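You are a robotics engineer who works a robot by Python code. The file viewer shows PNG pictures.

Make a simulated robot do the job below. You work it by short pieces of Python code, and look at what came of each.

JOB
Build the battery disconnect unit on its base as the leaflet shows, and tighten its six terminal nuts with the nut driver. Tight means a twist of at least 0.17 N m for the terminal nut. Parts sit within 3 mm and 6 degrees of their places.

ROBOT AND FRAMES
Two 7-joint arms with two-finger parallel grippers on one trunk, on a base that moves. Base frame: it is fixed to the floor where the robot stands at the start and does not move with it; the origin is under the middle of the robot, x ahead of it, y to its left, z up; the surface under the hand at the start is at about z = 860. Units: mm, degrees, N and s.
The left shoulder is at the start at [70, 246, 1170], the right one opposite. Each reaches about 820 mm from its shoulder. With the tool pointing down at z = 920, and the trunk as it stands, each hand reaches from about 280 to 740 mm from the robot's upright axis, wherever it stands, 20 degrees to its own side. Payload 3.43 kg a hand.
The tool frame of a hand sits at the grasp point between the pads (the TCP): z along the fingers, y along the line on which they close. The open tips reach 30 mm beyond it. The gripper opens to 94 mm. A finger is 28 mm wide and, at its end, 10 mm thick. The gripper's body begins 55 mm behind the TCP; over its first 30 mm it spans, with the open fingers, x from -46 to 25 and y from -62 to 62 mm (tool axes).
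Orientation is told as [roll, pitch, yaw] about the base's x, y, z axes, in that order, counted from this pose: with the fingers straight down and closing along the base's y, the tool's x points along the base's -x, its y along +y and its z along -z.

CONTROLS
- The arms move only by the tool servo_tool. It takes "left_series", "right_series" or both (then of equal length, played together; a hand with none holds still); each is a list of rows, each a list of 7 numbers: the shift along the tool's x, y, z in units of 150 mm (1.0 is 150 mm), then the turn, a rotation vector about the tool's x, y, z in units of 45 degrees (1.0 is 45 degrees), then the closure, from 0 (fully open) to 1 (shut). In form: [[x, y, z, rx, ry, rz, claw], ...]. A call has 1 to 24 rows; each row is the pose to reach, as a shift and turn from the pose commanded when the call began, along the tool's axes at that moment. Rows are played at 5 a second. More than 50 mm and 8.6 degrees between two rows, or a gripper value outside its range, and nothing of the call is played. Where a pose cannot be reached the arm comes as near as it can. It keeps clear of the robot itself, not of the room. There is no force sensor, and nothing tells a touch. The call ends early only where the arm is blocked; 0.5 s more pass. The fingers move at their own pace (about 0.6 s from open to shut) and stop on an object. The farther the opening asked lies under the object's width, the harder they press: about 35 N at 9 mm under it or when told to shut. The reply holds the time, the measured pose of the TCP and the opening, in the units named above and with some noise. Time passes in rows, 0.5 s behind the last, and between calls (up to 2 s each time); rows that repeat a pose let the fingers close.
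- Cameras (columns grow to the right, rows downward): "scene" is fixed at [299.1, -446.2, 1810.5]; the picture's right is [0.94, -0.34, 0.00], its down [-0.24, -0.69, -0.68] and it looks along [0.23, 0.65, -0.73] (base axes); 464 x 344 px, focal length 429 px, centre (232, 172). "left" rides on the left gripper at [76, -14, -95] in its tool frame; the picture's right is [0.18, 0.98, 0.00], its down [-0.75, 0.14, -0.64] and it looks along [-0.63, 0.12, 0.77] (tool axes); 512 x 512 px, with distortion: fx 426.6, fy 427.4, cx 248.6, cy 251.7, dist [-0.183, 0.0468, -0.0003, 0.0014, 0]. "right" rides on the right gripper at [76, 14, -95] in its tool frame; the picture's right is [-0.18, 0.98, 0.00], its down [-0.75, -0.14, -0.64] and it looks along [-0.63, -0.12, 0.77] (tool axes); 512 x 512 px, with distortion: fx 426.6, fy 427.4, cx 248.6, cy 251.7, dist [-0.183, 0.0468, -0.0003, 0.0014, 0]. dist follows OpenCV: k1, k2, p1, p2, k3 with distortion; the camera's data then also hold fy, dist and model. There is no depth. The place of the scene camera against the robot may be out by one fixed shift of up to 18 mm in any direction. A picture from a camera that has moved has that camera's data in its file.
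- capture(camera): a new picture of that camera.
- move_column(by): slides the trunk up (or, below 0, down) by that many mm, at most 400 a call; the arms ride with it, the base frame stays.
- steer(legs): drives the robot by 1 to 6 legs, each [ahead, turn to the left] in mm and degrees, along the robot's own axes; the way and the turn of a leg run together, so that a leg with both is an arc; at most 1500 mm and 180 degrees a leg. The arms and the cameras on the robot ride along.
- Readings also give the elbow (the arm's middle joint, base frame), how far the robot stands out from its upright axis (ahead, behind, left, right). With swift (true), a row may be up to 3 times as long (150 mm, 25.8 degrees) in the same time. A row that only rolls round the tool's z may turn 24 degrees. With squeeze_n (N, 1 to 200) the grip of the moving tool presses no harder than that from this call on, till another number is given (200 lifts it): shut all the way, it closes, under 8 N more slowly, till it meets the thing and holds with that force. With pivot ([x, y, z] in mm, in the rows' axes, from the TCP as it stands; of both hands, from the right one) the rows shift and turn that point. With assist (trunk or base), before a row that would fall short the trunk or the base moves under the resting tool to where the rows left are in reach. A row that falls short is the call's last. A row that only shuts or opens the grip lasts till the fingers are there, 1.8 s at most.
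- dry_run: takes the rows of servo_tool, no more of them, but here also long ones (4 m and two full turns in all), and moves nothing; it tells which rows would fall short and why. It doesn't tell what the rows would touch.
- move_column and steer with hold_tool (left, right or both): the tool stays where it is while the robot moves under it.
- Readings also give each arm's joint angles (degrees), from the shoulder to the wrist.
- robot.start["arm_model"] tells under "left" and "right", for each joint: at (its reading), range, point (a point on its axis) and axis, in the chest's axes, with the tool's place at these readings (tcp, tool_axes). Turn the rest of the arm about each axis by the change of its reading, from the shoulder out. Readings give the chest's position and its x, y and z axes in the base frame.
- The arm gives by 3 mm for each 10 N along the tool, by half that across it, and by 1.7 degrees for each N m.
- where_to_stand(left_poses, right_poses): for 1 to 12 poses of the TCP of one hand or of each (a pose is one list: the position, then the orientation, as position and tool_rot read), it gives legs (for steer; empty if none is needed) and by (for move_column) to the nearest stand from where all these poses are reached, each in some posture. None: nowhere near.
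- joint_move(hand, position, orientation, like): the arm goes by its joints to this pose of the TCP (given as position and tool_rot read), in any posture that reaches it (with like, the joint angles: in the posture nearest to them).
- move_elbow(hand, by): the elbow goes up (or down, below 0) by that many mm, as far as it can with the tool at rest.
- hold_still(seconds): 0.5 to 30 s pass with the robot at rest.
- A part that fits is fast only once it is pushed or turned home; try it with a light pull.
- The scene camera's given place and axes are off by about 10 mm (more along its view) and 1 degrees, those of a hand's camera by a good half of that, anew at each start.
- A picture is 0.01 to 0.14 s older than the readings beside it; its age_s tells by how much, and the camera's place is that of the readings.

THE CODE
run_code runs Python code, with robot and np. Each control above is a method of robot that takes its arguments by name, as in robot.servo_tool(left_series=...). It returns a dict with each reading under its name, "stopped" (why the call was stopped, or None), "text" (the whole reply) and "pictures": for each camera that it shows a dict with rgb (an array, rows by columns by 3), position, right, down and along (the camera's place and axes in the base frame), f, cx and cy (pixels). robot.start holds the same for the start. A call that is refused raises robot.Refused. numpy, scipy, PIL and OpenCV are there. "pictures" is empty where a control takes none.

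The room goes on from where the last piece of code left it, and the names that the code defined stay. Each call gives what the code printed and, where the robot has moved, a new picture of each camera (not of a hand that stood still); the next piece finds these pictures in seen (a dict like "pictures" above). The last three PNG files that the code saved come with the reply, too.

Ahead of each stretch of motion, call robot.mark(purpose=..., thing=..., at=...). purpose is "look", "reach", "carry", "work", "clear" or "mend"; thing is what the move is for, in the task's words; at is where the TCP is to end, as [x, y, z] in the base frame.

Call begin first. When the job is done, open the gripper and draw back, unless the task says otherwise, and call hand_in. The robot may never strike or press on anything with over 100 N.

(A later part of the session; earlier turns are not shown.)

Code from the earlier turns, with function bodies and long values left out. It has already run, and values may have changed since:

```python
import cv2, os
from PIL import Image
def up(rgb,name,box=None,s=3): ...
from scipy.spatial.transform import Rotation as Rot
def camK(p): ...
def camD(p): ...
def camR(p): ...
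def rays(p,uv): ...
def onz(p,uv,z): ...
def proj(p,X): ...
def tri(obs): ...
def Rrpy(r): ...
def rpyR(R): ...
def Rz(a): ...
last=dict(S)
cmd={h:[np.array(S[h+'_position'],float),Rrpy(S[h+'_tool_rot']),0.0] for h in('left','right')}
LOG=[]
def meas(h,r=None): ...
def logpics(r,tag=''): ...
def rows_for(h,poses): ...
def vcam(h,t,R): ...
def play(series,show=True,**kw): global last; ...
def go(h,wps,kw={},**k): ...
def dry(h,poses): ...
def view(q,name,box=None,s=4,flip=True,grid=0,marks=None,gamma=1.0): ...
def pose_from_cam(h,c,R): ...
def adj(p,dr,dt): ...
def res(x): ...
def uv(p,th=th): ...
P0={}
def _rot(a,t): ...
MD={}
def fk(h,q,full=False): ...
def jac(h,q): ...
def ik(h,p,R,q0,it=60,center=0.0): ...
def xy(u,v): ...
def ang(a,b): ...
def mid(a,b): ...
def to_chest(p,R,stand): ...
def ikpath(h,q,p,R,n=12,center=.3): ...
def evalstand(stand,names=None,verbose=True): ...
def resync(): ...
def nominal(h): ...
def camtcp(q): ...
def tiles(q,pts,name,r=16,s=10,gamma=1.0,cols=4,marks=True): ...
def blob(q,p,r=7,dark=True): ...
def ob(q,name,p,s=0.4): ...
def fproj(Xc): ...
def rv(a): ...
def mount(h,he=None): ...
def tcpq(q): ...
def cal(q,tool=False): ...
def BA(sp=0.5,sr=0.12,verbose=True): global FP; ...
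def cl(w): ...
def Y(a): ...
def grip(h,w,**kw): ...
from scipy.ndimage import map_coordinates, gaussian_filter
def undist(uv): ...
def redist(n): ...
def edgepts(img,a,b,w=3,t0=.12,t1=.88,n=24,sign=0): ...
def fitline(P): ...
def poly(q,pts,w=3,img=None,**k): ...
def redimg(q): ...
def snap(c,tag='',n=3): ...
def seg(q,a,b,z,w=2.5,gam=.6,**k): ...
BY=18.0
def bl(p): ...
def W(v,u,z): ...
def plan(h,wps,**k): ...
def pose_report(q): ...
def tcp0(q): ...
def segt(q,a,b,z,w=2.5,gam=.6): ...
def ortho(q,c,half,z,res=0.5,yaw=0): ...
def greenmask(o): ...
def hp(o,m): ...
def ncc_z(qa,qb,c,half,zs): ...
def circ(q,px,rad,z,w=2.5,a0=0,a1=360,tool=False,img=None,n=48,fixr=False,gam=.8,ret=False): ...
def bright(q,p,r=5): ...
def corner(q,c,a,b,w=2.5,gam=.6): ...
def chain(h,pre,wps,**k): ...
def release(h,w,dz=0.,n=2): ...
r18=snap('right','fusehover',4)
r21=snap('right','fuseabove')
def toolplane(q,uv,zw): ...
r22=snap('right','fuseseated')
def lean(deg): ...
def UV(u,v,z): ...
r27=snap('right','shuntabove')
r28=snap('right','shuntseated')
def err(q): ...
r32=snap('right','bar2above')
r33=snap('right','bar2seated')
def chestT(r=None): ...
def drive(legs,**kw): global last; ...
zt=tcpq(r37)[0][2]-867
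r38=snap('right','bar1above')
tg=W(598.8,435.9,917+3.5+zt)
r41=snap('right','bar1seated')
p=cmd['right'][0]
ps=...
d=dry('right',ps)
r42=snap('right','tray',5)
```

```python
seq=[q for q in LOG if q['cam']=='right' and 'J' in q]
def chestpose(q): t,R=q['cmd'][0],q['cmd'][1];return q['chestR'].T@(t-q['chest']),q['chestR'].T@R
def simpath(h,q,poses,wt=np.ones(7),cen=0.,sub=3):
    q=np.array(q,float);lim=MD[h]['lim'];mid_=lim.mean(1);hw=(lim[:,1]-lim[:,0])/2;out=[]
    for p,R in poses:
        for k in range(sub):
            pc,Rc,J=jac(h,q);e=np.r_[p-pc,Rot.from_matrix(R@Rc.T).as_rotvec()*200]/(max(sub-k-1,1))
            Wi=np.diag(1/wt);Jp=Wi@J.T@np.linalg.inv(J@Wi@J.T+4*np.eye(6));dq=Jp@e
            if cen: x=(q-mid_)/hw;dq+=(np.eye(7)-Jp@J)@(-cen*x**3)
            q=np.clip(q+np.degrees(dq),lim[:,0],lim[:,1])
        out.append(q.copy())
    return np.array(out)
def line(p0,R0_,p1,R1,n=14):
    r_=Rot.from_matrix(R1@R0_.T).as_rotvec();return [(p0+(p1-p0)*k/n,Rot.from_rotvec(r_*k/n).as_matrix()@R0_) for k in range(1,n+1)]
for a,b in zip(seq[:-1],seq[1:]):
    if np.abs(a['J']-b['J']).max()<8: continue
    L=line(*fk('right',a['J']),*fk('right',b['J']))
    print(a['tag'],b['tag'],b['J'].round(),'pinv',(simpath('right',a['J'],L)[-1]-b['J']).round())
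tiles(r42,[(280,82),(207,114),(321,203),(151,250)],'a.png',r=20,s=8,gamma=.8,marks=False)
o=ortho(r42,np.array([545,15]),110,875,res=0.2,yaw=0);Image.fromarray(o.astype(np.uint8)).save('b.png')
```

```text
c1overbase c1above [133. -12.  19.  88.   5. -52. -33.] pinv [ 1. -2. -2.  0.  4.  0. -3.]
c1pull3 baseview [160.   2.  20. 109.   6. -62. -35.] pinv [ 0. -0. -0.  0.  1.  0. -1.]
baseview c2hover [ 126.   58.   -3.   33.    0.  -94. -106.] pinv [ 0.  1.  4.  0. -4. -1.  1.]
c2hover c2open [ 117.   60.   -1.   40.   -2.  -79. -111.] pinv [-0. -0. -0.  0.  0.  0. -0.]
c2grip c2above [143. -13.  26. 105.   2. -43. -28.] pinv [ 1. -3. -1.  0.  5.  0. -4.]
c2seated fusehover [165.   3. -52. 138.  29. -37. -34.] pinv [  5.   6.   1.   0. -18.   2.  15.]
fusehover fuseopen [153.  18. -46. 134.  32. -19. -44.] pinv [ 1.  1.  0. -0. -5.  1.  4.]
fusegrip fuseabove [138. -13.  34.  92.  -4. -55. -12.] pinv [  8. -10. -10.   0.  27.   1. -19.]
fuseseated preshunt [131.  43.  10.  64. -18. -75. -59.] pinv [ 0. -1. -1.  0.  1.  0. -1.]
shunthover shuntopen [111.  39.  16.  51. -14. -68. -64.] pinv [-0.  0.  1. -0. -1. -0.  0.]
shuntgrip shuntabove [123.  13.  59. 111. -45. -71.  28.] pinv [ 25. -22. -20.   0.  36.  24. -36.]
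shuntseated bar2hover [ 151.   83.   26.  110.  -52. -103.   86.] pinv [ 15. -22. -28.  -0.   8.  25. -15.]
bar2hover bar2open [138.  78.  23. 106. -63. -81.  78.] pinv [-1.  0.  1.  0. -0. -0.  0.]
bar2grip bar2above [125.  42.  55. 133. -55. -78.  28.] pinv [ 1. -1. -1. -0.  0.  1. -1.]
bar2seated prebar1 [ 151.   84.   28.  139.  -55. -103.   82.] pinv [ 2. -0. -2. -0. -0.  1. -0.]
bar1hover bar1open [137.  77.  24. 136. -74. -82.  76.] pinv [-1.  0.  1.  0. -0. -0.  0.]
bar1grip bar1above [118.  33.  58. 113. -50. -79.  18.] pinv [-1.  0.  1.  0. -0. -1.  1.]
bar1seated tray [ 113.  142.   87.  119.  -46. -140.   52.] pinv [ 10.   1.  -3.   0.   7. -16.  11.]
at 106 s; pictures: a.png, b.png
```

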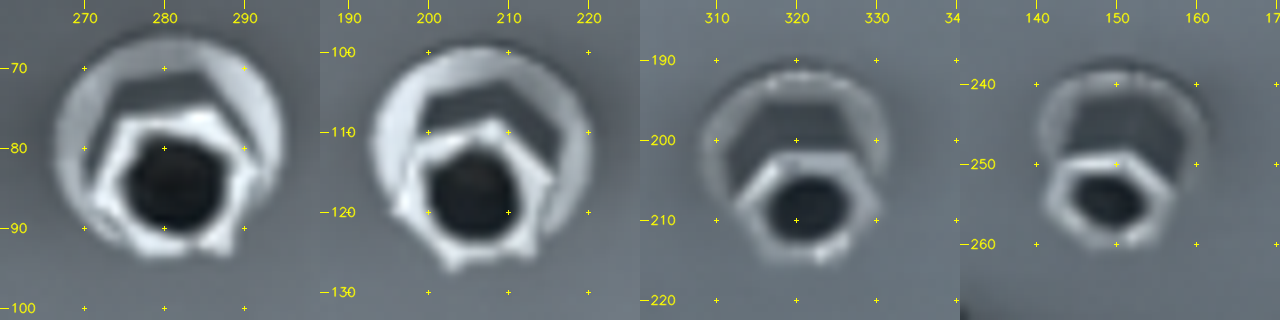

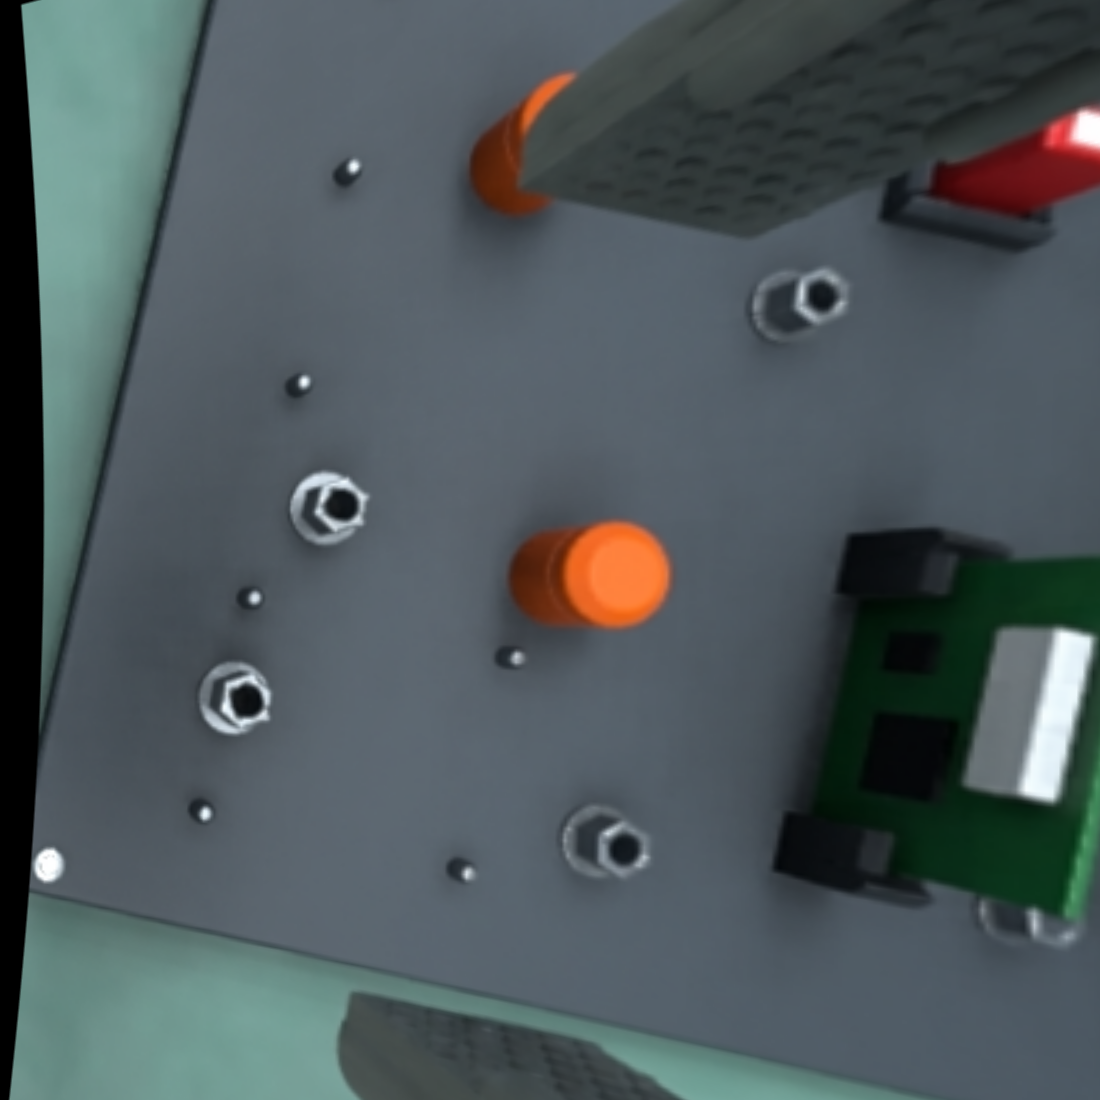

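```python
for nm,a,b in[('n3',(56.8,229.2),(321.3,208.5)),('pin',(54.2,183.7),(336.5,163.7)),('screw',(9.3,30.3),(355.3,7.3))]: print(nm,tri([(cal(r18),a),(cal(r42),b)]))
def nutview(q,px,z,half=11,res=0.07,hexa=None):
    C=onz(cal(q),px,z);o=ortho(q,C,half,z,res=res);o=np.ascontiguousarray((255*(o/255)**.8).astype(np.uint8)[::-1])  # x right, y up
    n=o.shape[0];cv2.drawMarker(o,(n//2,n//2),(255,0,255),cv2.MARKER_CROSS,9,1)
    if hexa is not None:
        for k in range(6):
            a=np.radians(hexa+60*k);cv2.circle(o,(int(n/2+5.77/res*np.cos(a)),int(n/2-5.77/res*np.sin(a))),3,(255,0,0),-1)
    return o
def hexang(q,C):
    """heading of a hexagon corner, from edges of the top face"""
    g=q['rgb'].astype(float).mean(2);p=cal(q);best=[]
    for a in np.arange(0,60,1.):
        sc_=0
        for k in range(6):
            n=np.radians(a+30+60*k);N=np.array([np.cos(n),np.sin(n),0]);T_=np.array([-N[1],N[0],0]);ts=np.linspace(-2.6,2.6,9)[:,None]
            i=map_coordinates(g,proj(p,C+4.5*N+ts*T_).T[::-1],order=1);o=map_coordinates(g,proj(p,C+5.6*N+ts*T_).T[::-1],order=1)
            sc_+=np.sum(i-o)
        best.append(sc_)
    return float(np.argmax(best))
ZN=875
NUT={}
ims=[]
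for nm,p in[('n1',(281.3,84.7)),('n2',(205.7,117.5)),('n3',(321.3,208.5)),('n6',(149,254.3))]:
    c_,C,r_,e_=circ(r42,p,3.3,ZN,w=1.5);h_=hexang(r42,C);NUT[nm]=(C,h_);print(nm,c_,C,r_,e_,h_);ims.append(nutview(r42,c_,ZN,hexa=h_))
Image.fromarray(np.hstack(ims)).save('a.png')
for z in(865,866,867,868): print(z,circ(r42,(280.5,80),7.3,z,a0=100,a1=260)[1:],circ(r42,(320,201),7.3,z,a0=110,a1=250)[1:])
```

```text
n3 (array([559.71,  74.71, 875.62]), [array([-0.1, -0.5]), array([0. , 0.5])])
pin (array([530.97,  80.69, 871.06]), [array([-0. , -0.2]), array([0. , 0.2])])
screw (array([446.14,  79.67, 866.75]), [array([-0.1, -0.5]), array([-0. ,  0.5])])
n1 [281.5   84.63] [484.34  45.23 875.  ] 3.3135100985716237 0.08673775549316165 42.0
n2 [205.83 118.02] [503.37   6.07 875.  ] 3.265876385761149 0.07642974239472311 43.0
n3 [321.42 208.64] [559.88  74.88 875.  ] 3.1575445250969105 0.03681603203038675 34.0
n6 [149.15 254.52] [599.29 -35.73 875.  ] 3.0693099460181443 0.04852182026691754 39.0
865 (array([485.23,  45.43, 865.  ]), np.float64(7.638639735397353), np.float64(0.030513914824346955)) (array([561.2 ,  75.45, 865.  ]), np.float64(7.599722300107594), np.float64(0.03498032741038237))
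866 (array([484.92,  45.35, 866.  ]), np.float64(7.604916058745287), np.float64(0.030389776390954637)) (array([560.56,  75.24, 866.  ]), np.float64(7.56616863097464), np.float64(0.034840822973017715))
867 (array([484.61,  45.27, 867.  ]), np.float64(7.571180178925681), np.float64(0.03026161588257814)) (array([559.92,  75.02, 867.  ]), np.float64(7.532616409356668), np.float64(0.03468343169029442))
868 (array([484.3 ,  45.19, 868.  ]), np.float64(7.537476638812065), np.float64(0.030146701306684953)) (array([559.28,  74.81, 868.  ]), np.float64(7.498979283388435), np.float64(0.034590585280602326))
at 106 s; pictures: a.png
```

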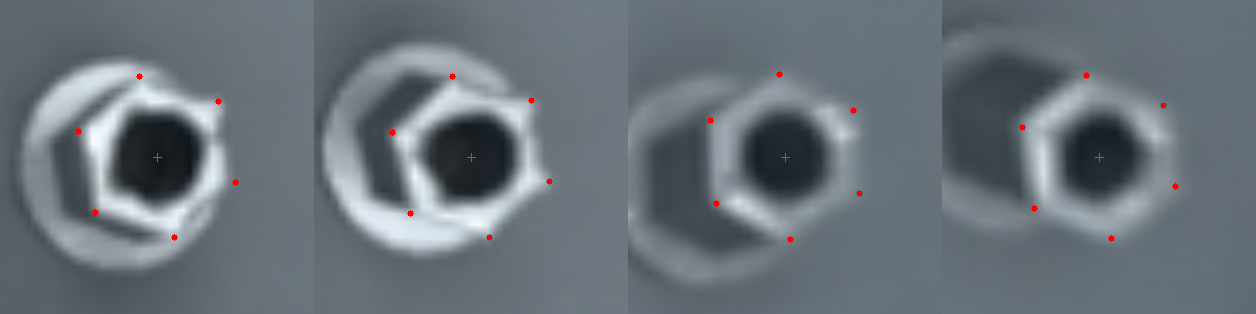

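```python
def sim(h,poses,q=None,chest=None):
    c,hd=chest or chestT();Rb=Rz(hd);q=np.array(last[h+'_joint angles']) if q is None else q
    Q=simpath(h,q,[(Rb.T@(p[0]-c),Rb.T@p[1]) for p in poses]);lim=MD[h]['lim']
    El=np.array([Rb@fk(h,x,True)[2][3]+c for x in Q]);mg=np.minimum(Q-lim[:,0],lim[:,1]-Q)
    pe=max(np.linalg.norm(Rb@fk(h,x)[0]+c-p[0]) for x,p in zip(Q,poses))
    return Q[-1],f'J {Q[-1].round()} elbow {El[-1].round()} min z {El[:,2].min():.0f} margin {mg.min():.0f} (J{mg.min(0).argmin()+1}) perr {pe:.0f}'
def simseq(h,legs,q=None,chest=None,start=None):
    save=list(cmd[h])
    if start is not None: cmd[h]=list(start)
    try:
        for name,wps in legs:
            ps=plan(h,wps,blend=1.2);q,t=sim(h,ps,q,chest);print('  ',name,len(ps),t);cmd[h]=list(ps[-1])
    finally: cmd[h]=save
    return q
STUD={'BL':(684.6,619.6),'BM':(684.2,512.2),'BR':(684.2,478.2),'FL':(600.7,619.6),'FM':(600.4,512.0),'FR':(600.5,478.0)}
n1=NUT['n1'][0]
for py,sy_ in[(42.4,108),(102.4,108),(42.4,60)]:
    print(py,sy_)
    t=W(*STUD['BL'],985)
    simseq('right',[('pick',[(n1+[0,0,60],Y(py)),(n1+[0,0,25],Y(py))]),('place',[(n1+[0,0,120],Y(py)),((560,380,1020),Y((py+sy_)/2)),(t+[0,0,20],Y(sy_)),(t,Y(sy_))]),
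       ('pick2',[(t+[0,0,20],Y(sy_)),((560,380,1020),Y((py+sy_)/2)),(NUT['n2'][0]+[0,0,100],Y(py)),(NUT['n2'][0]+[0,0,25],Y(py))])])
```

```text
42.4 108
   pick 6 J [ 134.  147.   68.  121.  -68. -143.   17.] elbow [ 189.   37. 1002.] min z 1002 margin 0 (J2) perr 40
   place 23 J [  98.   -2.   77.   55.  -45. -101.   13.] elbow [ 431.  467. 1204.] min z 1015 margin 0 (J2) perr 21
   pick2 23 J [ 136.  147.   70.  112.  -70. -141.   10.] elbow [192.  39. 999.] min z 999 margin 0 (J2) perr 15
102.4 108
   pick 14 J [ 145.  147.   68.  122.  -59. -164.  -30.] elbow [217.  56. 977.] min z 977 margin 0 (J2) perr 69
   place 23 J [103.  -4.  69.  55. -38. -96.   9.] elbow [ 424.  470. 1223.] min z 988 margin 0 (J2) perr 42
   pick2 23 J [ 149.  147.   71.  112.  -63. -162.  -39.] elbow [226.  62. 970.] min z 970 margin 0 (J2) perr 47
42.4 60
   pick 6 J [ 134.  147.   68.  121.  -68. -143.   17.] elbow [ 189.   37. 1002.] min z 1002 margin 0 (J2) perr 40
   place 23 J [  98.   -2.   77.   55.  -45. -101.   61.] elbow [ 431.  467. 1203.] min z 1015 margin 0 (J2) perr 21
   pick2 23 J [ 134.  147.   70.  112.  -70. -139.    9.] elbow [ 189.   37. 1003.] min z 1003 margin 0 (J2) perr 12
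at 106 s; pictures: none, as the robot has not moved
```

```python
def swivel(h,q,dz,chest=None):
    p,R=fk(h,q);q=np.array(q,float);z0=fk(h,q,True)[2][3][2]
    for _ in range(600):
        z=fk(h,q,True)[2][3][2]
        if abs(z-z0-dz)<2: break
        n=np.linalg.svd(jac(h,q)[2])[2][-1];s=np.sign((fk(h,q+n*.5,True)[2][3][2]-z)*(z0+dz-z))
        q,e=ik(h,p,R,q+s*n*.8,it=4)
    return q
q0=np.array(last['right_joint angles'])
NP={k:P0[k]+[-1,-1,7] for k in('n1','n2','n3','n4','n5','n6')}
def trips(q,order,start=None):
    legs=[];prev=None
    for n,py,s,sy_ in order:
        t=W(*STUD[s],985);pre=[] if prev is None else [(prev[0]+[0,0,20],Y(prev[1])),((560,380,1020),Y((py+prev[1])/2))]
        legs.append((n,pre+[(NP[n]+[0,0,80],Y(py)),(NP[n]+[0,0,25],Y(py))]))
        legs.append((s,[(NP[n]+[0,0,120],Y(py)),((560,380,1020),Y((py+sy_)/2)),(t+[0,0,20],Y(sy_)),(t,Y(sy_))]));prev=(t,sy_)
    return simseq('right',legs,q,start=start)
for dz in(200,270):
    q=swivel('right',q0,dz);print(dz,q.round())
    trips(q,[('n1',42.4,'BL',78),('n2',42.4,'FL',78),('n3',42.4,'BM',78),('n6',42.4,'FM',78),('n4',42.4,'BR',78),('n5',-17.6,'FR',18)])
```

```text
200 [ 59. 145. 101. 119. -47. -85.  20.]
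   n1 7 J [ 70. 138.  82. 121. -66. -76.  -5.] elbow [ 184.   -9. 1232.] min z 1232 margin 3 (J2) perr 0
   BL 23 J [  71.   -8.  125.   55.  -77. -136.   58.] elbow [ 409.  479. 1095.] min z 1088 margin 4 (J2) perr 0
   n2 23 J [ 59. 134.  86. 112. -59. -68. -16.] elbow [ 213.   -3. 1261.] min z 1083 margin 0 (J3) perr 11
   FL 24 J [  66.   -3.  120.   77.  -65. -145.   81.] elbow [ 416.  459. 1068.] min z 1068 margin 0 (J3) perr 41
   n3 21 J [ 49. 123.  99. 111. -59. -68.  -4.] elbow [ 280.    5. 1262.] min z 1078 margin 0 (J3) perr 18
   BM 19 J [  64.   14.  126.   83.  -61. -148.   71.] elbow [ 462.  385. 1059.] min z 1059 margin 0 (J3) perr 35
   n6 21 J [ 53. 117.  94.  86. -49. -74. -24.] elbow [ 299.    2. 1235.] min z 1071 margin 0 (J3) perr 15
   FM 22 J [  64.   19.  118.  101.  -53. -146.   86.] elbow [ 471.  362. 1061.] min z 1061 margin 0 (J3) perr 30
   n4 18 J [ 40. 108. 113.  92. -54. -76.  -3.] elbow [ 349.   21. 1226.] min z 1073 margin 0 (J3) perr 13
   BR 18 J [  63.   20.  126.   89.  -57. -148.   72.] elbow [ 473.  353. 1058.] min z 1058 margin 0 (J3) perr 19
   n5 19 J [ 46. 109. 106.  85. -51. -77.  47.] elbow [ 339.   15. 1222.] min z 1070 margin 8 (J3) perr 0
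   FR 20 J [  63.   26.  119.  107.  -51. -146.  146.] elbow [ 480.  330. 1061.] min z 1061 margin 0 (J3) perr 11
270 [ 38. 147. 104. 119. -38. -67.   6.]
   n1 7 J [ 46. 137.  91. 121. -59. -57. -14.] elbow [ 226.   15. 1303.] min z 1303 margin 0 (J2) perr 8
   BL 23 J [  67.  -11.  133.   55.  -82. -143.   60.] elbow [ 395.  485. 1080.] min z 1073 margin 0 (J3) perr 121
   n2 23 J [ 59. 134.  86. 112. -59. -68. -16.] elbow [ 214.   -2. 1262.] min z 1068 margin 0 (J3) perr 38
   FL 24 J [  66.   -3.  120.   77.  -65. -145.   81.] elbow [ 416.  459. 1068.] min z 1068 margin 0 (J3) perr 43
   n3 21 J [ 49. 123.  99. 111. -59. -68.  -4.] elbow [ 280.    5. 1262.] min z 1078 margin 0 (J3) perr 18
   BM 19 J [  64.   14.  126.   83.  -61. -148.   71.] elbow [ 462.  385. 1059.] min z 1059 margin 0 (J3) perr 35
   n6 21 J [ 53. 117.  94.  86. -49. -74. -24.] elbow [ 299.    2. 1235.] min z 1071 margin 0 (J3) perr 15
   FM 22 J [  64.   19.  118.  101.  -53. -146.   86.] elbow [ 471.  362. 1061.] min z 1061 margin 0 (J3) perr 30
   n4 18 J [ 40. 108. 113.  92. -54. -76.  -3.] elbow [ 349.   21. 1226.] min z 1073 margin 0 (J3) perr 13
   BR 18 J [  63.   20.  126.   89.  -57. -148.   72.] elbow [ 473.  353. 1058.] min z 1058 margin 0 (J3) perr 19
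   n5 19 J [ 46. 109. 106.  85. -51. -77.  47.] elbow [ 339.   15. 1222.] min z 1070 margin 8 (J3) perr 0
   FR 20 J [  63.   26.  119.  107.  -51. -146.  146.] elbow [ 480.  330. 1061.] min z 1061 margin 0 (J3) perr 11
at 106 s; pictures: none, as the robot has not moved
```

```python
def simpath(h,q,poses,sub=3):
    q=np.array(q,float);lim=MD[h]['lim'];out=[]
    for p,R in poses:
        for k in range(sub+1):
            pc,Rc,J=jac(h,q);e=np.r_[p-pc,Rot.from_matrix(R@Rc.T).as_rotvec()*200]/(max(sub-k,1));act=np.ones(7)
            for _ in range(2):
                Ja=J*act;dq=np.degrees(Ja.T@np.linalg.solve(Ja@Ja.T+4*np.eye(6),e));bad=((q+dq<lim[:,0])|(q+dq>lim[:,1]))&(act>0)
                if not bad.any(): break
                act[bad]=0
            q=np.clip(q+dq,lim[:,0],lim[:,1])
        out.append(q.copy())
    return np.array(out)
def trips(q,order,start=None,prev=None,via=(560,380,1020)):
    legs=[]
    for n,py,s,sy_ in order:
        t=W(*STUD[s],985);pre=[] if prev is None else [(prev[0]+[0,0,20],Y(prev[1])),(via,Y((py+prev[1])/2))]
        legs.append((n,pre+[(NP[n]+[0,0,80],Y(py)),(NP[n]+[0,0,25],Y(py))]))
        legs.append((s,[(NP[n]+[0,0,120],Y(py)),(via,Y((py+sy_)/2)),(t+[0,0,20],Y(sy_)),(t,Y(sy_))]));prev=(t,sy_)
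    return simseq('right',legs,q,start=start)
qa=trips(q0,[('n1',-17.6,'FR',48)]);t=W(*STUD['FR'],985)
for dz in(0,60,110,150):
    q=swivel('right',qa,dz);print(dz,q.round(),fk('right',q,True)[2][3])
    trips(q,[('n2',42.4,'BR',48),('n3',42.4,'FM',48),('n6',42.4,'BM',48),('n4',42.4,'FL',78),('n5',-17.6,'BL',78)],start=(t,Y(48),0),prev=(t,48))
```

```text
n1 7 J [ 116.  147.   70.  121.  -71. -119.   69.] elbow [ 151.   11. 1062.] min z 1062 margin 0 (J2) perr 0
   FR 19 J [  94.   32.   87.  107.  -53. -106.   95.] elbow [ 504.  314. 1186.] min z 1074 margin 1 (J2) perr 0
0 [  94.   32.   87.  107.  -53. -106.   95.] [ 331.15 -373.47   16.51]
   n2 19 J [ 111.  142.   72.  112.  -70. -112.    0.] elbow [ 167.   -1. 1086.] min z 1086 margin 5 (J2) perr 0
   BR 20 J [  88.   29.   93.   89.  -55. -112.   84.] elbow [ 502.  331. 1164.] min z 1096 margin 5 (J2) perr 0
   n3 18 J [ 95. 125.  74. 111. -68. -96.   8.] elbow [ 242.  -15. 1149.] min z 1149 margin 19 (J4) perr 0
   FM 19 J [  87.   25.   94.  101.  -55. -114.  100.] elbow [ 497.  348. 1156.] min z 1153 margin 20 (J4) perr 0
   n6 21 J [ 94. 119.  76.  86. -63. -95. -13.] elbow [ 270.  -12. 1154.] min z 1154 margin 21 (J4) perr 0
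   BM 22 J [  83.   21.  100.   83.  -57. -119.   87.] elbow [ 491.  364. 1142.] min z 1142 margin 21 (J4) perr 0
   n4 18 J [ 77. 106.  87.  92. -61. -88.   3.] elbow [ 335.    8. 1180.] min z 1150 margin 23 (J4) perr 0
   FL 22 J [  82.    3.  100.   77.  -58. -120.   70.] elbow [ 447.  448. 1137.] min z 1137 margin 23 (J4) perr 0
   n5 22 J [ 82. 108.  82.  85. -60. -89.  54.] elbow [ 324.    3. 1175.] min z 1145 margin 22 (J4) perr 0
   BL 23 J [  82.   -3.  105.   55.  -64. -121.   53.] elbow [ 430.  468. 1138.] min z 1138 margin 20 (J2) perr 0
60 [108.  29.  71. 107. -50. -92.  87.] [ 325.42 -363.67   75.09]
   n2 19 J [ 128.  147.   71.  112.  -70. -131.    6.] elbow [ 174.   27. 1022.] min z 1011 margin 0 (J2) perr 0
   BR 20 J [  98.   28.   81.   89.  -51. -102.   78.] elbow [ 500.  331. 1202.] min z 1035 margin 2 (J2) perr 0
   n3 18 J [ 114.  129.   66.  111.  -70. -110.   12.] elbow [ 235.   -7. 1094.] min z 1094 margin 18 (J2) perr 0
   FM 19 J [  97.   25.   84.  101.  -52. -103.   94.] elbow [ 496.  348. 1199.] min z 1100 margin 19 (J2) perr 0
   n6 21 J [ 114.  122.   69.   86.  -68. -107.   -8.] elbow [ 265.   -6. 1106.] min z 1106 margin 21 (J4) perr 0
   BM 22 J [  93.   22.   87.   83.  -53. -108.   81.] elbow [ 493.  363. 1182.] min z 1111 margin 21 (J4) perr 0
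   n4 18 J [ 97. 107.  72.  92. -64. -95.   6.] elbow [ 329.    6. 1154.] min z 1154 margin 23 (J4) perr 0
   FL 22 J [  92.    3.   89.   77.  -53. -109.   64.] elbow [ 450.  447. 1177.] min z 1155 margin 23 (J4) perr 0
   n5 22 J [103. 110.  69.  85. -64. -97.  57.] elbow [ 317.    2. 1143.] min z 1143 margin 22 (J4) perr 0
   BL 23 J [  90.   -2.   92.   55.  -55. -111.   49.] elbow [ 435.  466. 1169.] min z 1145 margin 21 (J2) perr 0
110 [120.  24.  59. 107. -44. -79.  79.] [ 314.33 -342.89  125.03]
   n2 19 J [ 144.  146.   69.  108.  -55. -164.   27.] elbow [215.  52. 982.] min z 982 margin 0 (J6) perr 12
   BR 20 J [111.  25.  65.  89. -44. -89.  70.] elbow [ 487.  340. 1254.] min z 988 margin 0 (J6) perr 7
   n3 18 J [ 141.  139.   58.  111.  -70. -138.   21.] elbow [ 238.   36. 1004.] min z 1004 margin 8 (J2) perr 0
   FM 19 J [111.  22.  69. 101. -47. -88.  85.] elbow [ 481.  355. 1259.] min z 1017 margin 11 (J2) perr 0
   n6 21 J [ 145.  131.   63.   86.  -77. -132.   -1.] elbow [ 277.   31. 1022.] min z 1022 margin 16 (J2) perr 0
   BM 22 J [106.  20.  70.  83. -46. -93.  73.] elbow [ 483.  368. 1236.] min z 1031 margin 17 (J2) perr 0
   n4 18 J [ 128.  113.   53.   92.  -69. -109.   11.] elbow [ 321.   11. 1100.] min z 1100 margin 23 (J4) perr 0
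   FL 22 J [104.   2.  75.  77. -45. -95.  56.] elbow [ 440.  449. 1230.] min z 1103 margin 23 (J4) perr 0
   n5 22 J [ 137.  117.   53.   85.  -72. -116.   63.] elbow [ 313.   16. 1076.] min z 1076 margin 22 (J4) perr 0
   BL 23 J [  99.   -3.   75.   55.  -43. -100.   42.] elbow [ 429.  468. 1209.] min z 1081 margin 20 (J2) perr 0
150 [130.  18.  49. 107. -37. -69.  70.] [ 299.64 -314.63  165.11]
   n2 19 J [ 144.  146.   69.  108.  -55. -164.   27.] elbow [215.  52. 982.] min z 982 margin 0 (J6) perr 12
   BR 20 J [111.  25.  65.  89. -44. -89.  70.] elbow [ 487.  340. 1254.] min z 988 margin 0 (J6) perr 7
   n3 18 J [ 141.  139.   58.  111.  -70. -138.   21.] elbow [ 238.   36. 1003.] min z 1003 margin 8 (J2) perr 0
   FM 19 J [111.  22.  68. 101. -47. -88.  85.] elbow [ 481.  355. 1260.] min z 1017 margin 11 (J2) perr 0
   n6 21 J [ 146.  131.   63.   86.  -77. -132.   -1.] elbow [ 277.   31. 1021.] min z 1021 margin 16 (J2) perr 0
   BM 22 J [106.  20.  70.  83. -45. -93.  73.] elbow [ 483.  368. 1236.] min z 1031 margin 17 (J2) perr 0
   n4 18 J [ 128.  113.   53.   92.  -69. -109.   11.] elbow [ 321.   11. 1100.] min z 1100 margin 23 (J4) perr 0
   FL 22 J [104.   2.  74.  77. -45. -94.  56.] elbow [ 440.  449. 1231.] min z 1103 margin 23 (J4) perr 0
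   n5 22 J [ 137.  118.   53.   85.  -72. -116.   63.] elbow [ 313.   16. 1075.] min z 1075 margin 22 (J4) perr 0
   BL 23 J [ 99.  -3.  75.  55. -43. -99.  42.] elbow [ 429.  468. 1209.] min z 1081 margin 20 (J2) perr 0
at 106 s; pictures: none, as the robot has not moved
```

```python
trips(q0,[('n3',-17.6,'FR',108)])
C=np.array([559.75,74.8,875.5]);g=np.r_[C[:2],900.8]
ps=plan('right',[(g+[-5,-3,45],Y(-17.6),cl(22),35),(g+[0,0,10],Y(-17.6),cl(20),20),(g,Y(-17.6),cl(20),7)],blend=.8);d=dry('right',ps);print(len(ps),d,sim('right',ps)[1]);assert 'every row' in d
robot.mark(purpose='reach',thing='terminal nut',at=g.tolist())
play({'right':ps});r43=snap('right','n3open');pose_report(r43);print(tcpq(r43)[0],last['right_elbow'])
view(r43,'a.png',(170,110,320,260),s=7,grid=10,flip=False,gamma=.7,marks=[proj(cal(r43),C)])
```

```text
n3 7 J [ 120.  130.   64.  111.  -70. -115.   74.] elbow [ 234.   -1. 1076.] min z 1076 margin 7 (J2) perr 0
   FR 21 J [ 100.   31.   81.  107.  -52. -101.   32.] elbow [ 502.  315. 1209.] min z 1083 margin 17 (J2) perr 0
9 every row is in reach J [ 120.  131.   64.  111.  -70. -116.   74.] elbow [ 233.   -0. 1074.] min z 1074 margin 7 (J2) perr 0
t=107.9 right pos [560.   76.7 899.2] rot [-0.2, 0.2, -17.6] w 19.7 err [ 0.25  1.9  -1.6 ] [-0.13  0.25  0.  ] J [120.7, 130.7, 63.1, 110.7, -70.5, -116.0, 74.2]
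cmd [ 555.47 -101.83] 900.8 read [ 556.29 -100.1 ] 899.2 cam [557.04 -99.69] 899.86 fk [ 557.3  -100.16] 899.01 rpy [ -0.13   0.13 -17.69]
[560.52  76.99 899.36] [235.8, 1.0, 1073.4]
at 108 s; pictures: scene, right, a.png
```

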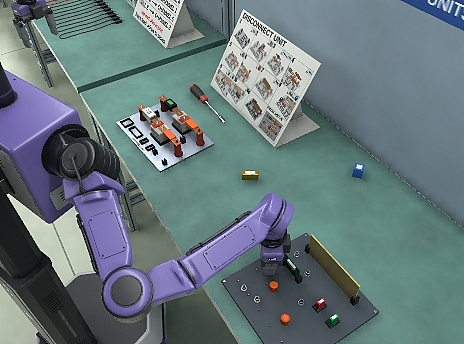

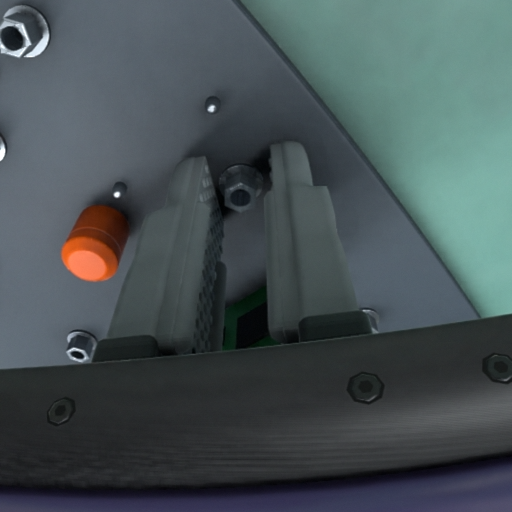

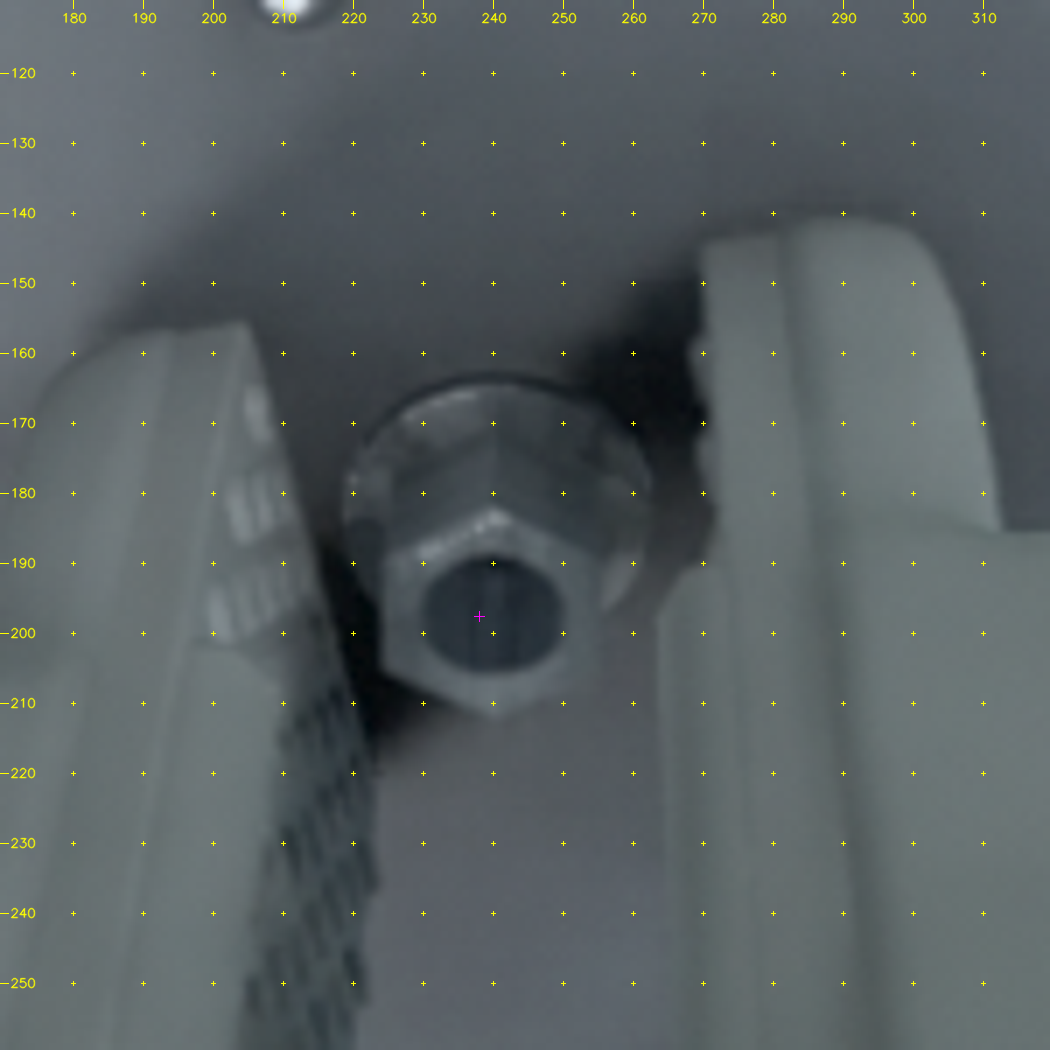

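```python
c43=circ(r43,(240,197.3),3.2,875.5,w=2);print(c43,toolplane(r43,c43[0],875.5),tri([(cal(r43),c43[0]),(cal(r42),(321.42,208.64)),(cal(r18),(56.8,229.2))]))
print('flange',circ(r43,(240.5,183),7.5,866.5,a0=110,a1=220,w=2))
play({'right':[(cmd['right'][0]+[-0.2,-1,0],cmd['right'][1],1.0)]});r44=snap('right','n3grip');pose_report(r44)
view(r44,'a.png',(170,110,320,260),s=7,grid=10,flip=False,gamma=.6)
```

```text
(array([239.85, 197.49]), array([559.99,  75.36, 875.5 ]), np.float64(3.3037632073806726), np.float64(0.03052054652914693)) [-0.04 -1.66 23.86] (array([559.91,  74.94, 875.46]), [array([-1.2,  0.3]), array([0.2, 0.5]), array([ 0.5, -0.4])])
flange (array([241.24, 185.41]), array([560.87,  75.15, 866.5 ]), np.float64(8.043734501572127), np.float64(0.042308365861956077))
t=108.4 right pos [560.4  75.9 899.1] rot [-0.1, 0.2, -17.6] w 12.8 err [ 0.85  2.1  -1.7 ] [-0.03  0.22  0.  ] J [120.7, 130.8, 63.1, 110.6, -70.6, -116.0, 74.1]
cmd [ 554.97 -102.72] 900.8 read [ 556.43 -100.99] 899.1 cam [ 555.33 -100.9 ] 899.78 fk [ 556.64 -101.18] 898.52 rpy [ -0.17   0.19 -17.74]
at 108 s; pictures: scene, right, a.png
```

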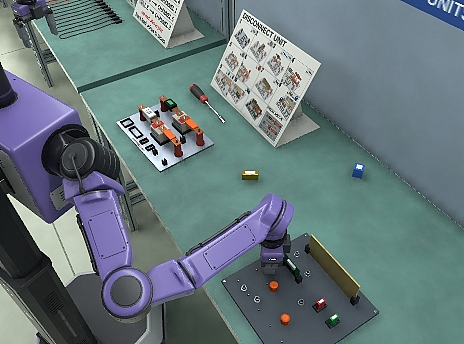

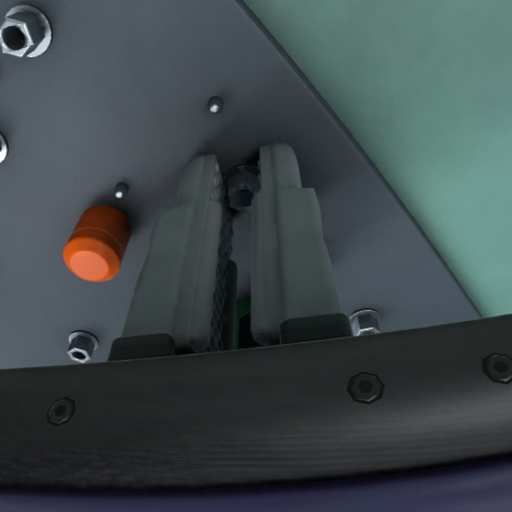

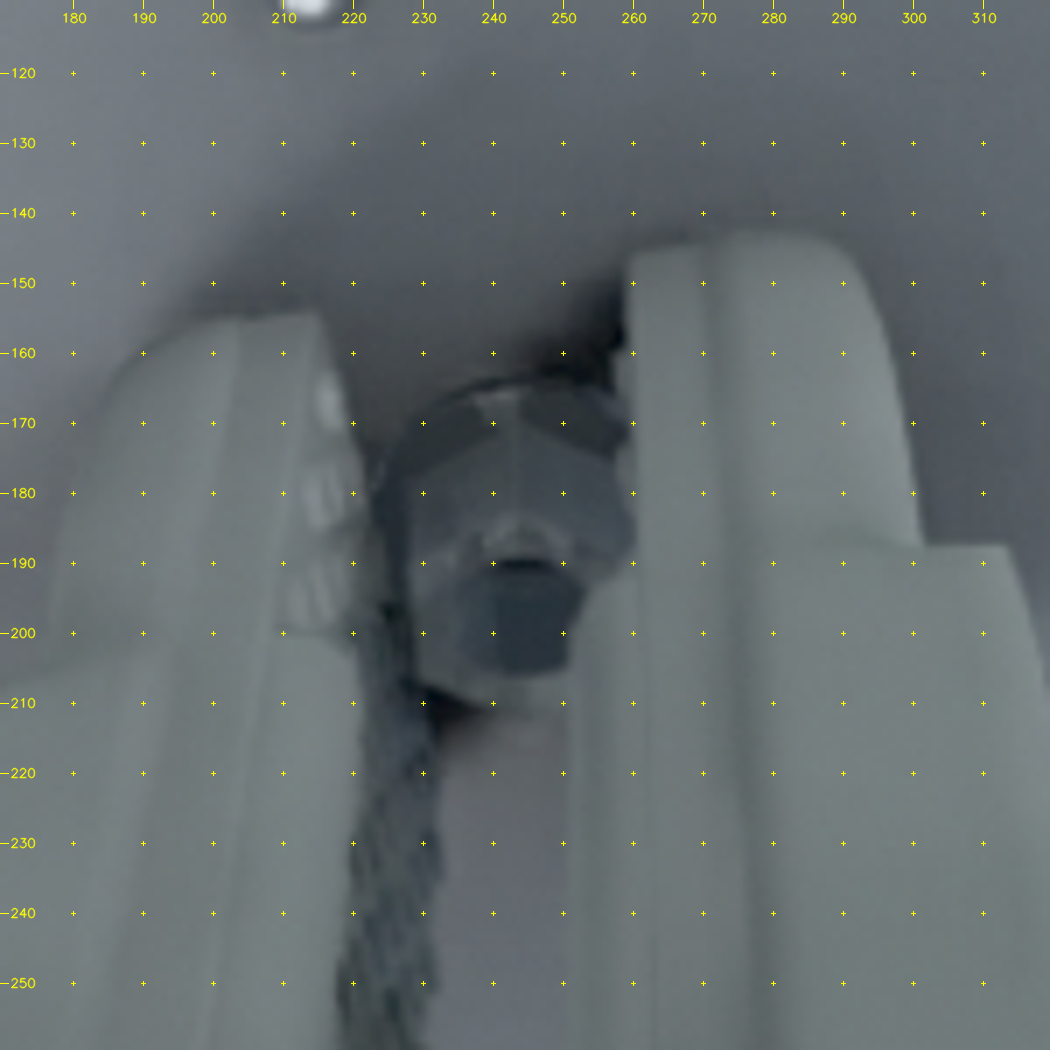

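```python
def hold(s=0.5):
    global last
    r=robot.hold_still(seconds=s);last={**last,**r};return r
hold();print(last['time_s'],last['right_gripper_width'],last['right_position'])
r45=snap('right','n3grip2',6)
view(r45,'a.png',(190,130,300,230),s=10,grid=10,flip=False,gamma=.5)
```

```text
108.9 12.8 [560.4, 75.7, 899.1]
at 109 s; pictures: scene, a.png
```

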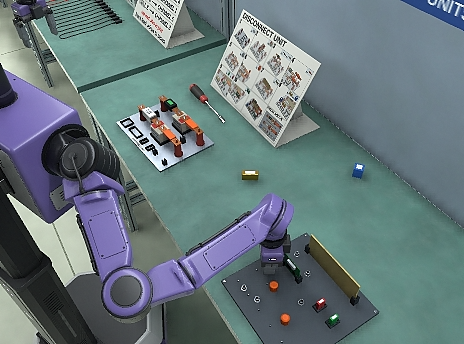

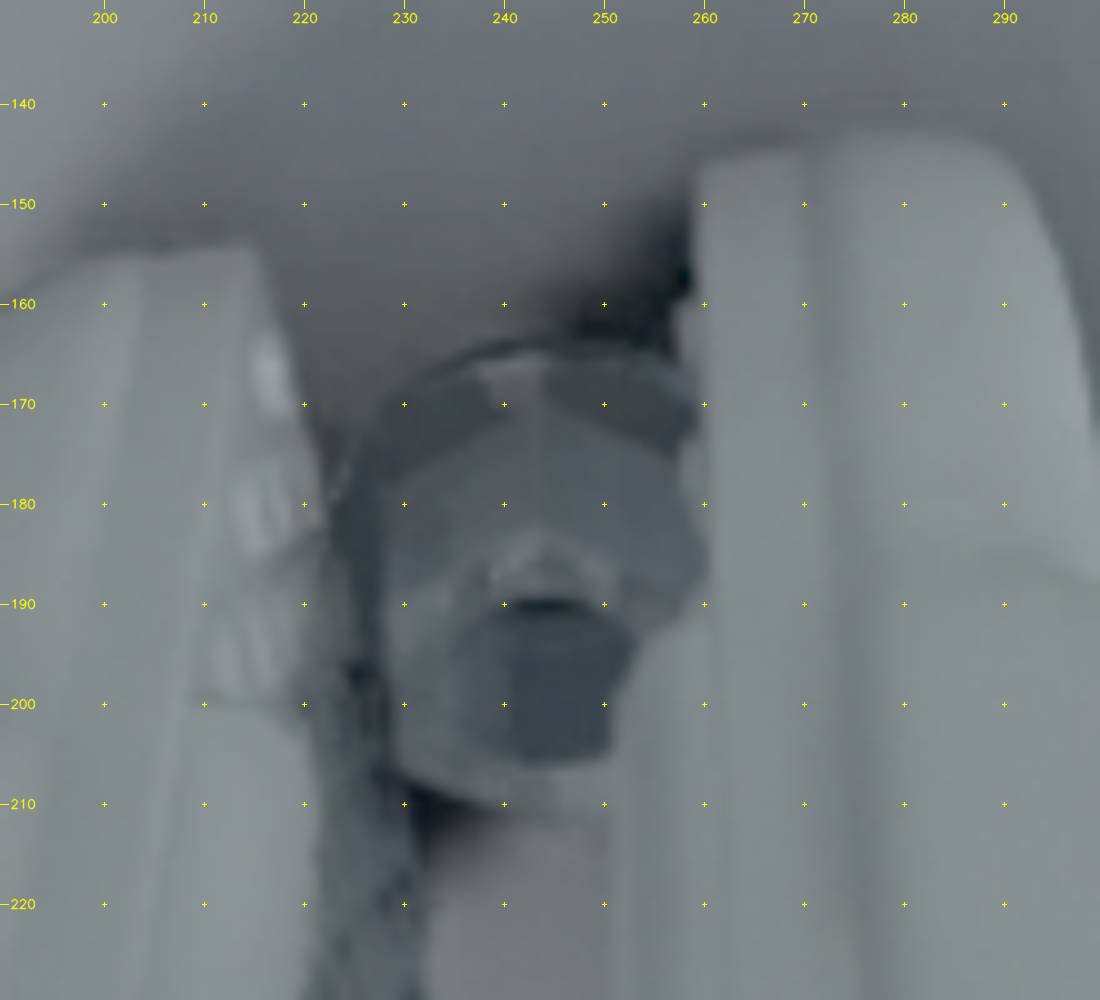

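```python
robot.mark(purpose='mend',thing='terminal nut',at=(g+[0,0,1]).tolist())
p=cmd['right'][0];R=cmd['right'][1]
play({'right':[(p,R,cl(18)),(p,R,cl(18)),(p+[0,0,2.2],Y(-21),cl(18))]})
r46=snap('right','n3open2');pose_report(r46)
zz=tcpq(r46)[0][2];print(zz)
if 900.3<zz<902.2:
    grip('right',0);r47=snap('right','n3grip3',5)
    view(r47,'a.png',(190,130,300,230),s=10,grid=10,flip=False,gamma=.5)
```

```text
t=110.2 right pos [559.3  74.6 901.3] rot [-0.1, 0.1, -20.6] w 17.8 err [-0.25  0.8  -1.7 ] [-0.06  0.13  0.4 ] J [119.8, 130.8, 63.8, 110.9, -70.2, -115.8, 77.0]
cmd [ 554.97 -102.72] 903.0 read [ 554.98 -101.88] 901.3 cam [ 555.08 -102.43] 901.92 fk [ 555.02 -101.21] 900.43 rpy [ -0.17   0.09 -20.89]
901.2173590434398
t=110.8 right pos [559.5  74.7 901.2] rot [-0.2, 0.1, -21.2] w 9.2 err [-0.05  0.9  -1.8 ] [-0.15  0.17 -0.2 ] J [119.7, 130.7, 63.9, 110.9, -70.2, -115.7, 77.6]
at 111 s; pictures: scene, right, a.png
```

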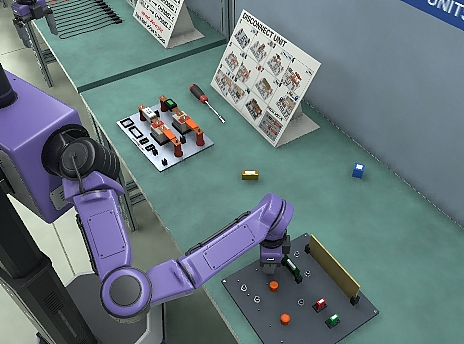

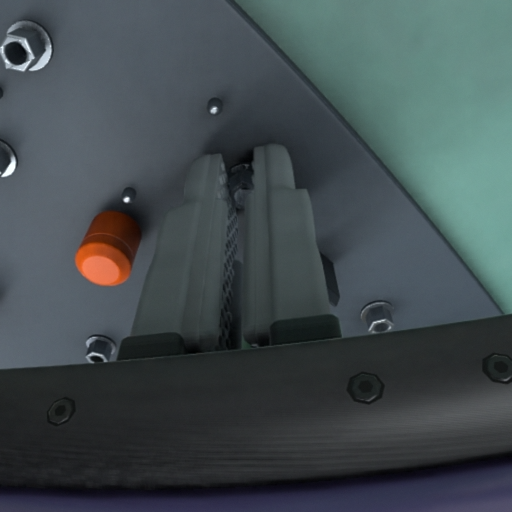

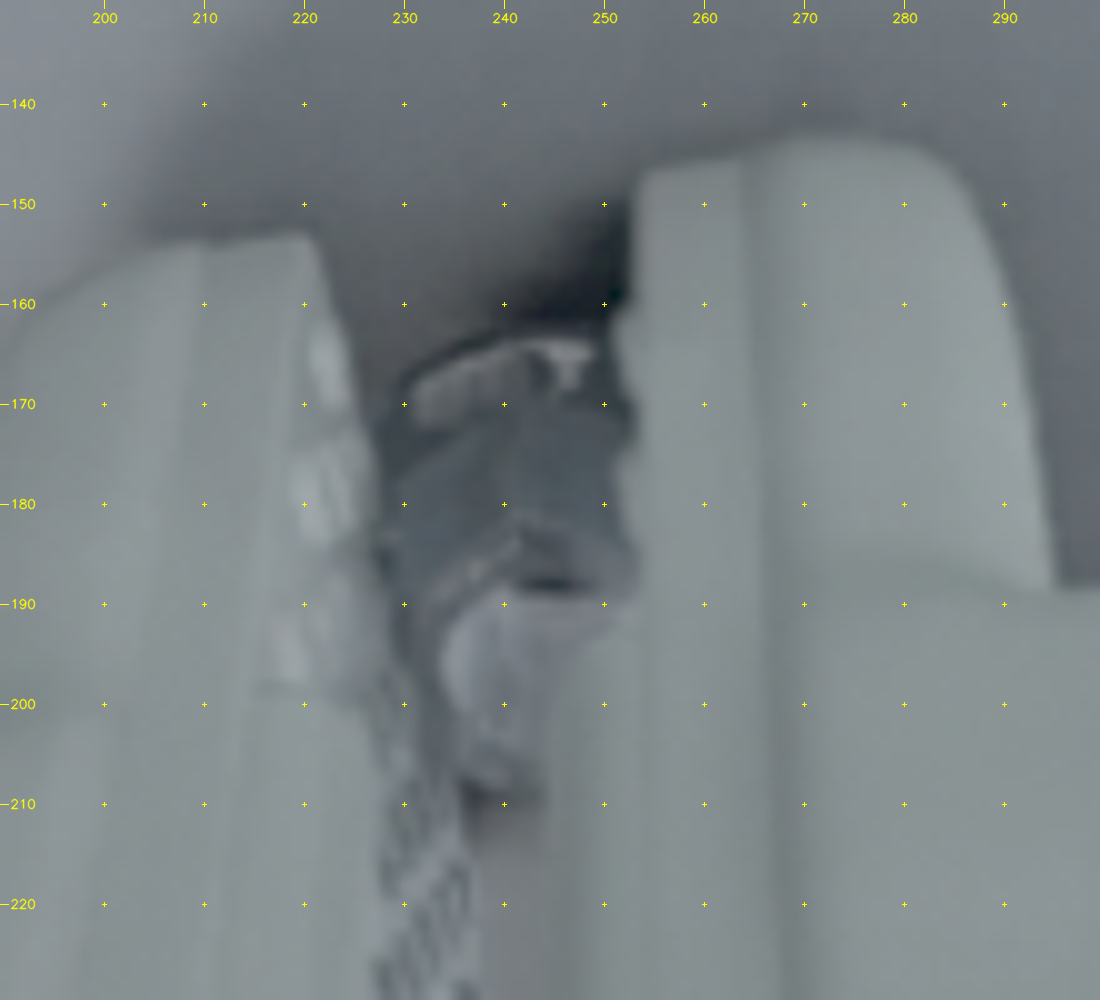

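```python
c46=circ(r46,(243,197),3.2,875.5,w=3);inh=toolplane(r46,c46[0],875.5);print(c46,inh)
print('flange edge',onz(cal(r47,True),(243,162.6),34.2))
zb=34.3
tg=W(*STUD['FR'],928.3+zb);e0=Rz(BY)@[0.8,0.3,0]
robot.mark(purpose='carry',thing='terminal nut',at=tg.tolist())
p=cmd['right'][0]
ps=plan('right',[(p+[0,0,95],Y(-15),None,30),((560,380,1020),Y(55),None,45),(tg-e0+[0,0,52]-12*Rz(BY)[:,1],Y(105),None,40),(tg-e0+[0,0,30],Y(108),None,15),(tg-e0+[0,0,20],Y(108),None,6)],blend=1.2);d=dry('right',ps);print(len(ps),d,sim('right',ps)[1])
assert 'every row' in d
play({'right':ps});r48=snap('right','nutFRhover',5);pose_report(r48);print(last['right_elbow'])
view(r48,'a.png',(190,100,300,230),s=8,grid=10,flip=False,gamma=.7,marks=[proj(cal(r48),W(*STUD['FR'],928.3))])
```

```text
(array([245.44, 198.23]), array([560.91,  73.8 , 875.5 ]), np.float64(4.060203187807189), np.float64(0.240472467606061)) [-1.82 -0.18 25.71]
flange edge [ 6.83  0.54 34.2 ]
24 every row is in reach J [101.  31.  78. 107. -52. -98.  31.] elbow [ 501.  316. 1217.] min z 1081 margin 17 (J2) perr 0
t=116.0 right pos [423.6 642.8 984.3] rot [0.1, -0.2, 107.8] w 9.1 err [0.87 3.16 1.7 ] [ 0.16  0.16 -0.2 ] J [103.0, 30.5, 77.2, 106.8, -51.4, -97.0, 29.9]
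cmd [599.7 477.7] 982.6 read [601.5  480.44] 984.3 cam [599.68 479.13] 983.96 fk [600.25 479.21] 984.46 rpy [  0.19  -0.08 107.72]
[499.1, 317.4, 1217.6]
at 116 s; pictures: scene, right, a.png
```

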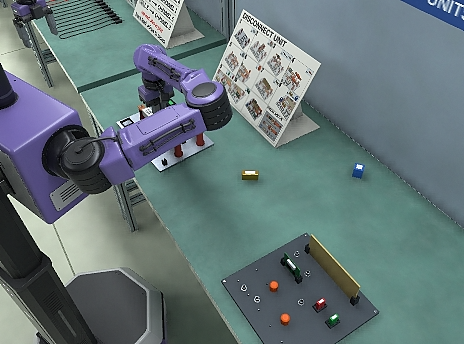

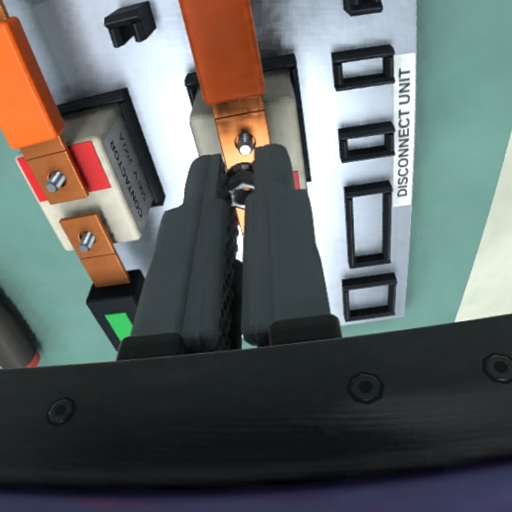

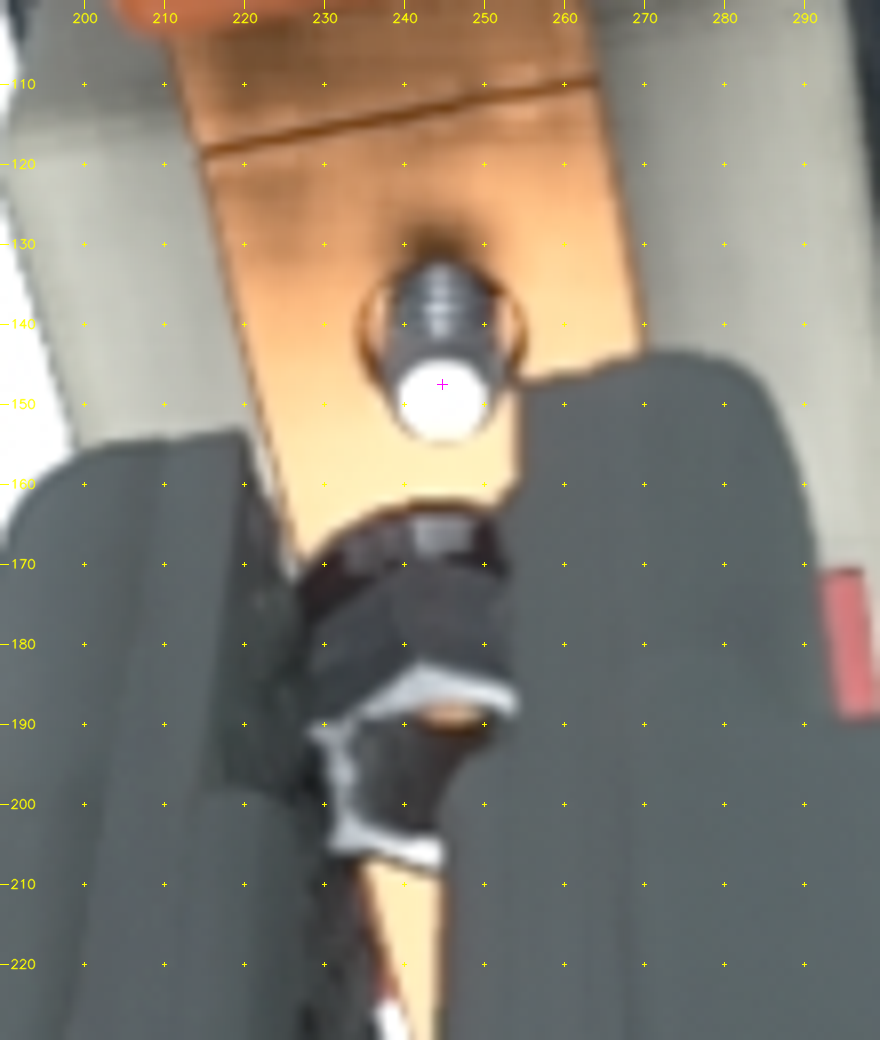

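```python
tiles(None,[(r48,(244.7,149.7)),(r48,(52.5,186.5)),(r48,(85,246)),(r32,(467.3,237.5)),(r32,(456.5,295.5)),(r38,(86.5,285.5)),(r41,(266,295)),(r41,(69,315)),(r33,(267.7,302.3)),(r33,(487.5,270.5)),(r21,(88,312.5)),(r28,(270.3,322)),(r28,(487,291)),(r27,(467,255)),(r22,(273,328)),(r22,(78.5,345))],'a.png',r=12,s=11,cols=4,gamma=.8)
print(onz(cal(r48,True),[(244.3,196),(245,187.5),(241,204.5)],25.7))
for z in(927.5,928.3,929): print(z,toolplane(r48,(244.7,149.7),z),[bl(onz(cal(r48),p,z)) for p in[(244.7,149.7),(52.5,186.5),(85,246)]])
```

```text
[[-0.89 -0.38 25.7 ]
 [ 2.26  0.46 25.7 ]
 [-3.98 -2.1  25.7 ]]
927.5 [ 0.45 -0.44 56.74] [array([600.79, 479.28]), array([684.  , 479.15]), array([683.49, 512.44])]
928.3 [ 0.84 -0.35 55.94] [array([600.7 , 478.89]), array([683.47, 478.76]), array([682.96, 511.87])]
929 [ 1.18 -0.27 55.24] [array([600.63, 478.54]), array([683.  , 478.42]), array([682.5 , 511.37])]
at 116 s; pictures: a.png
```

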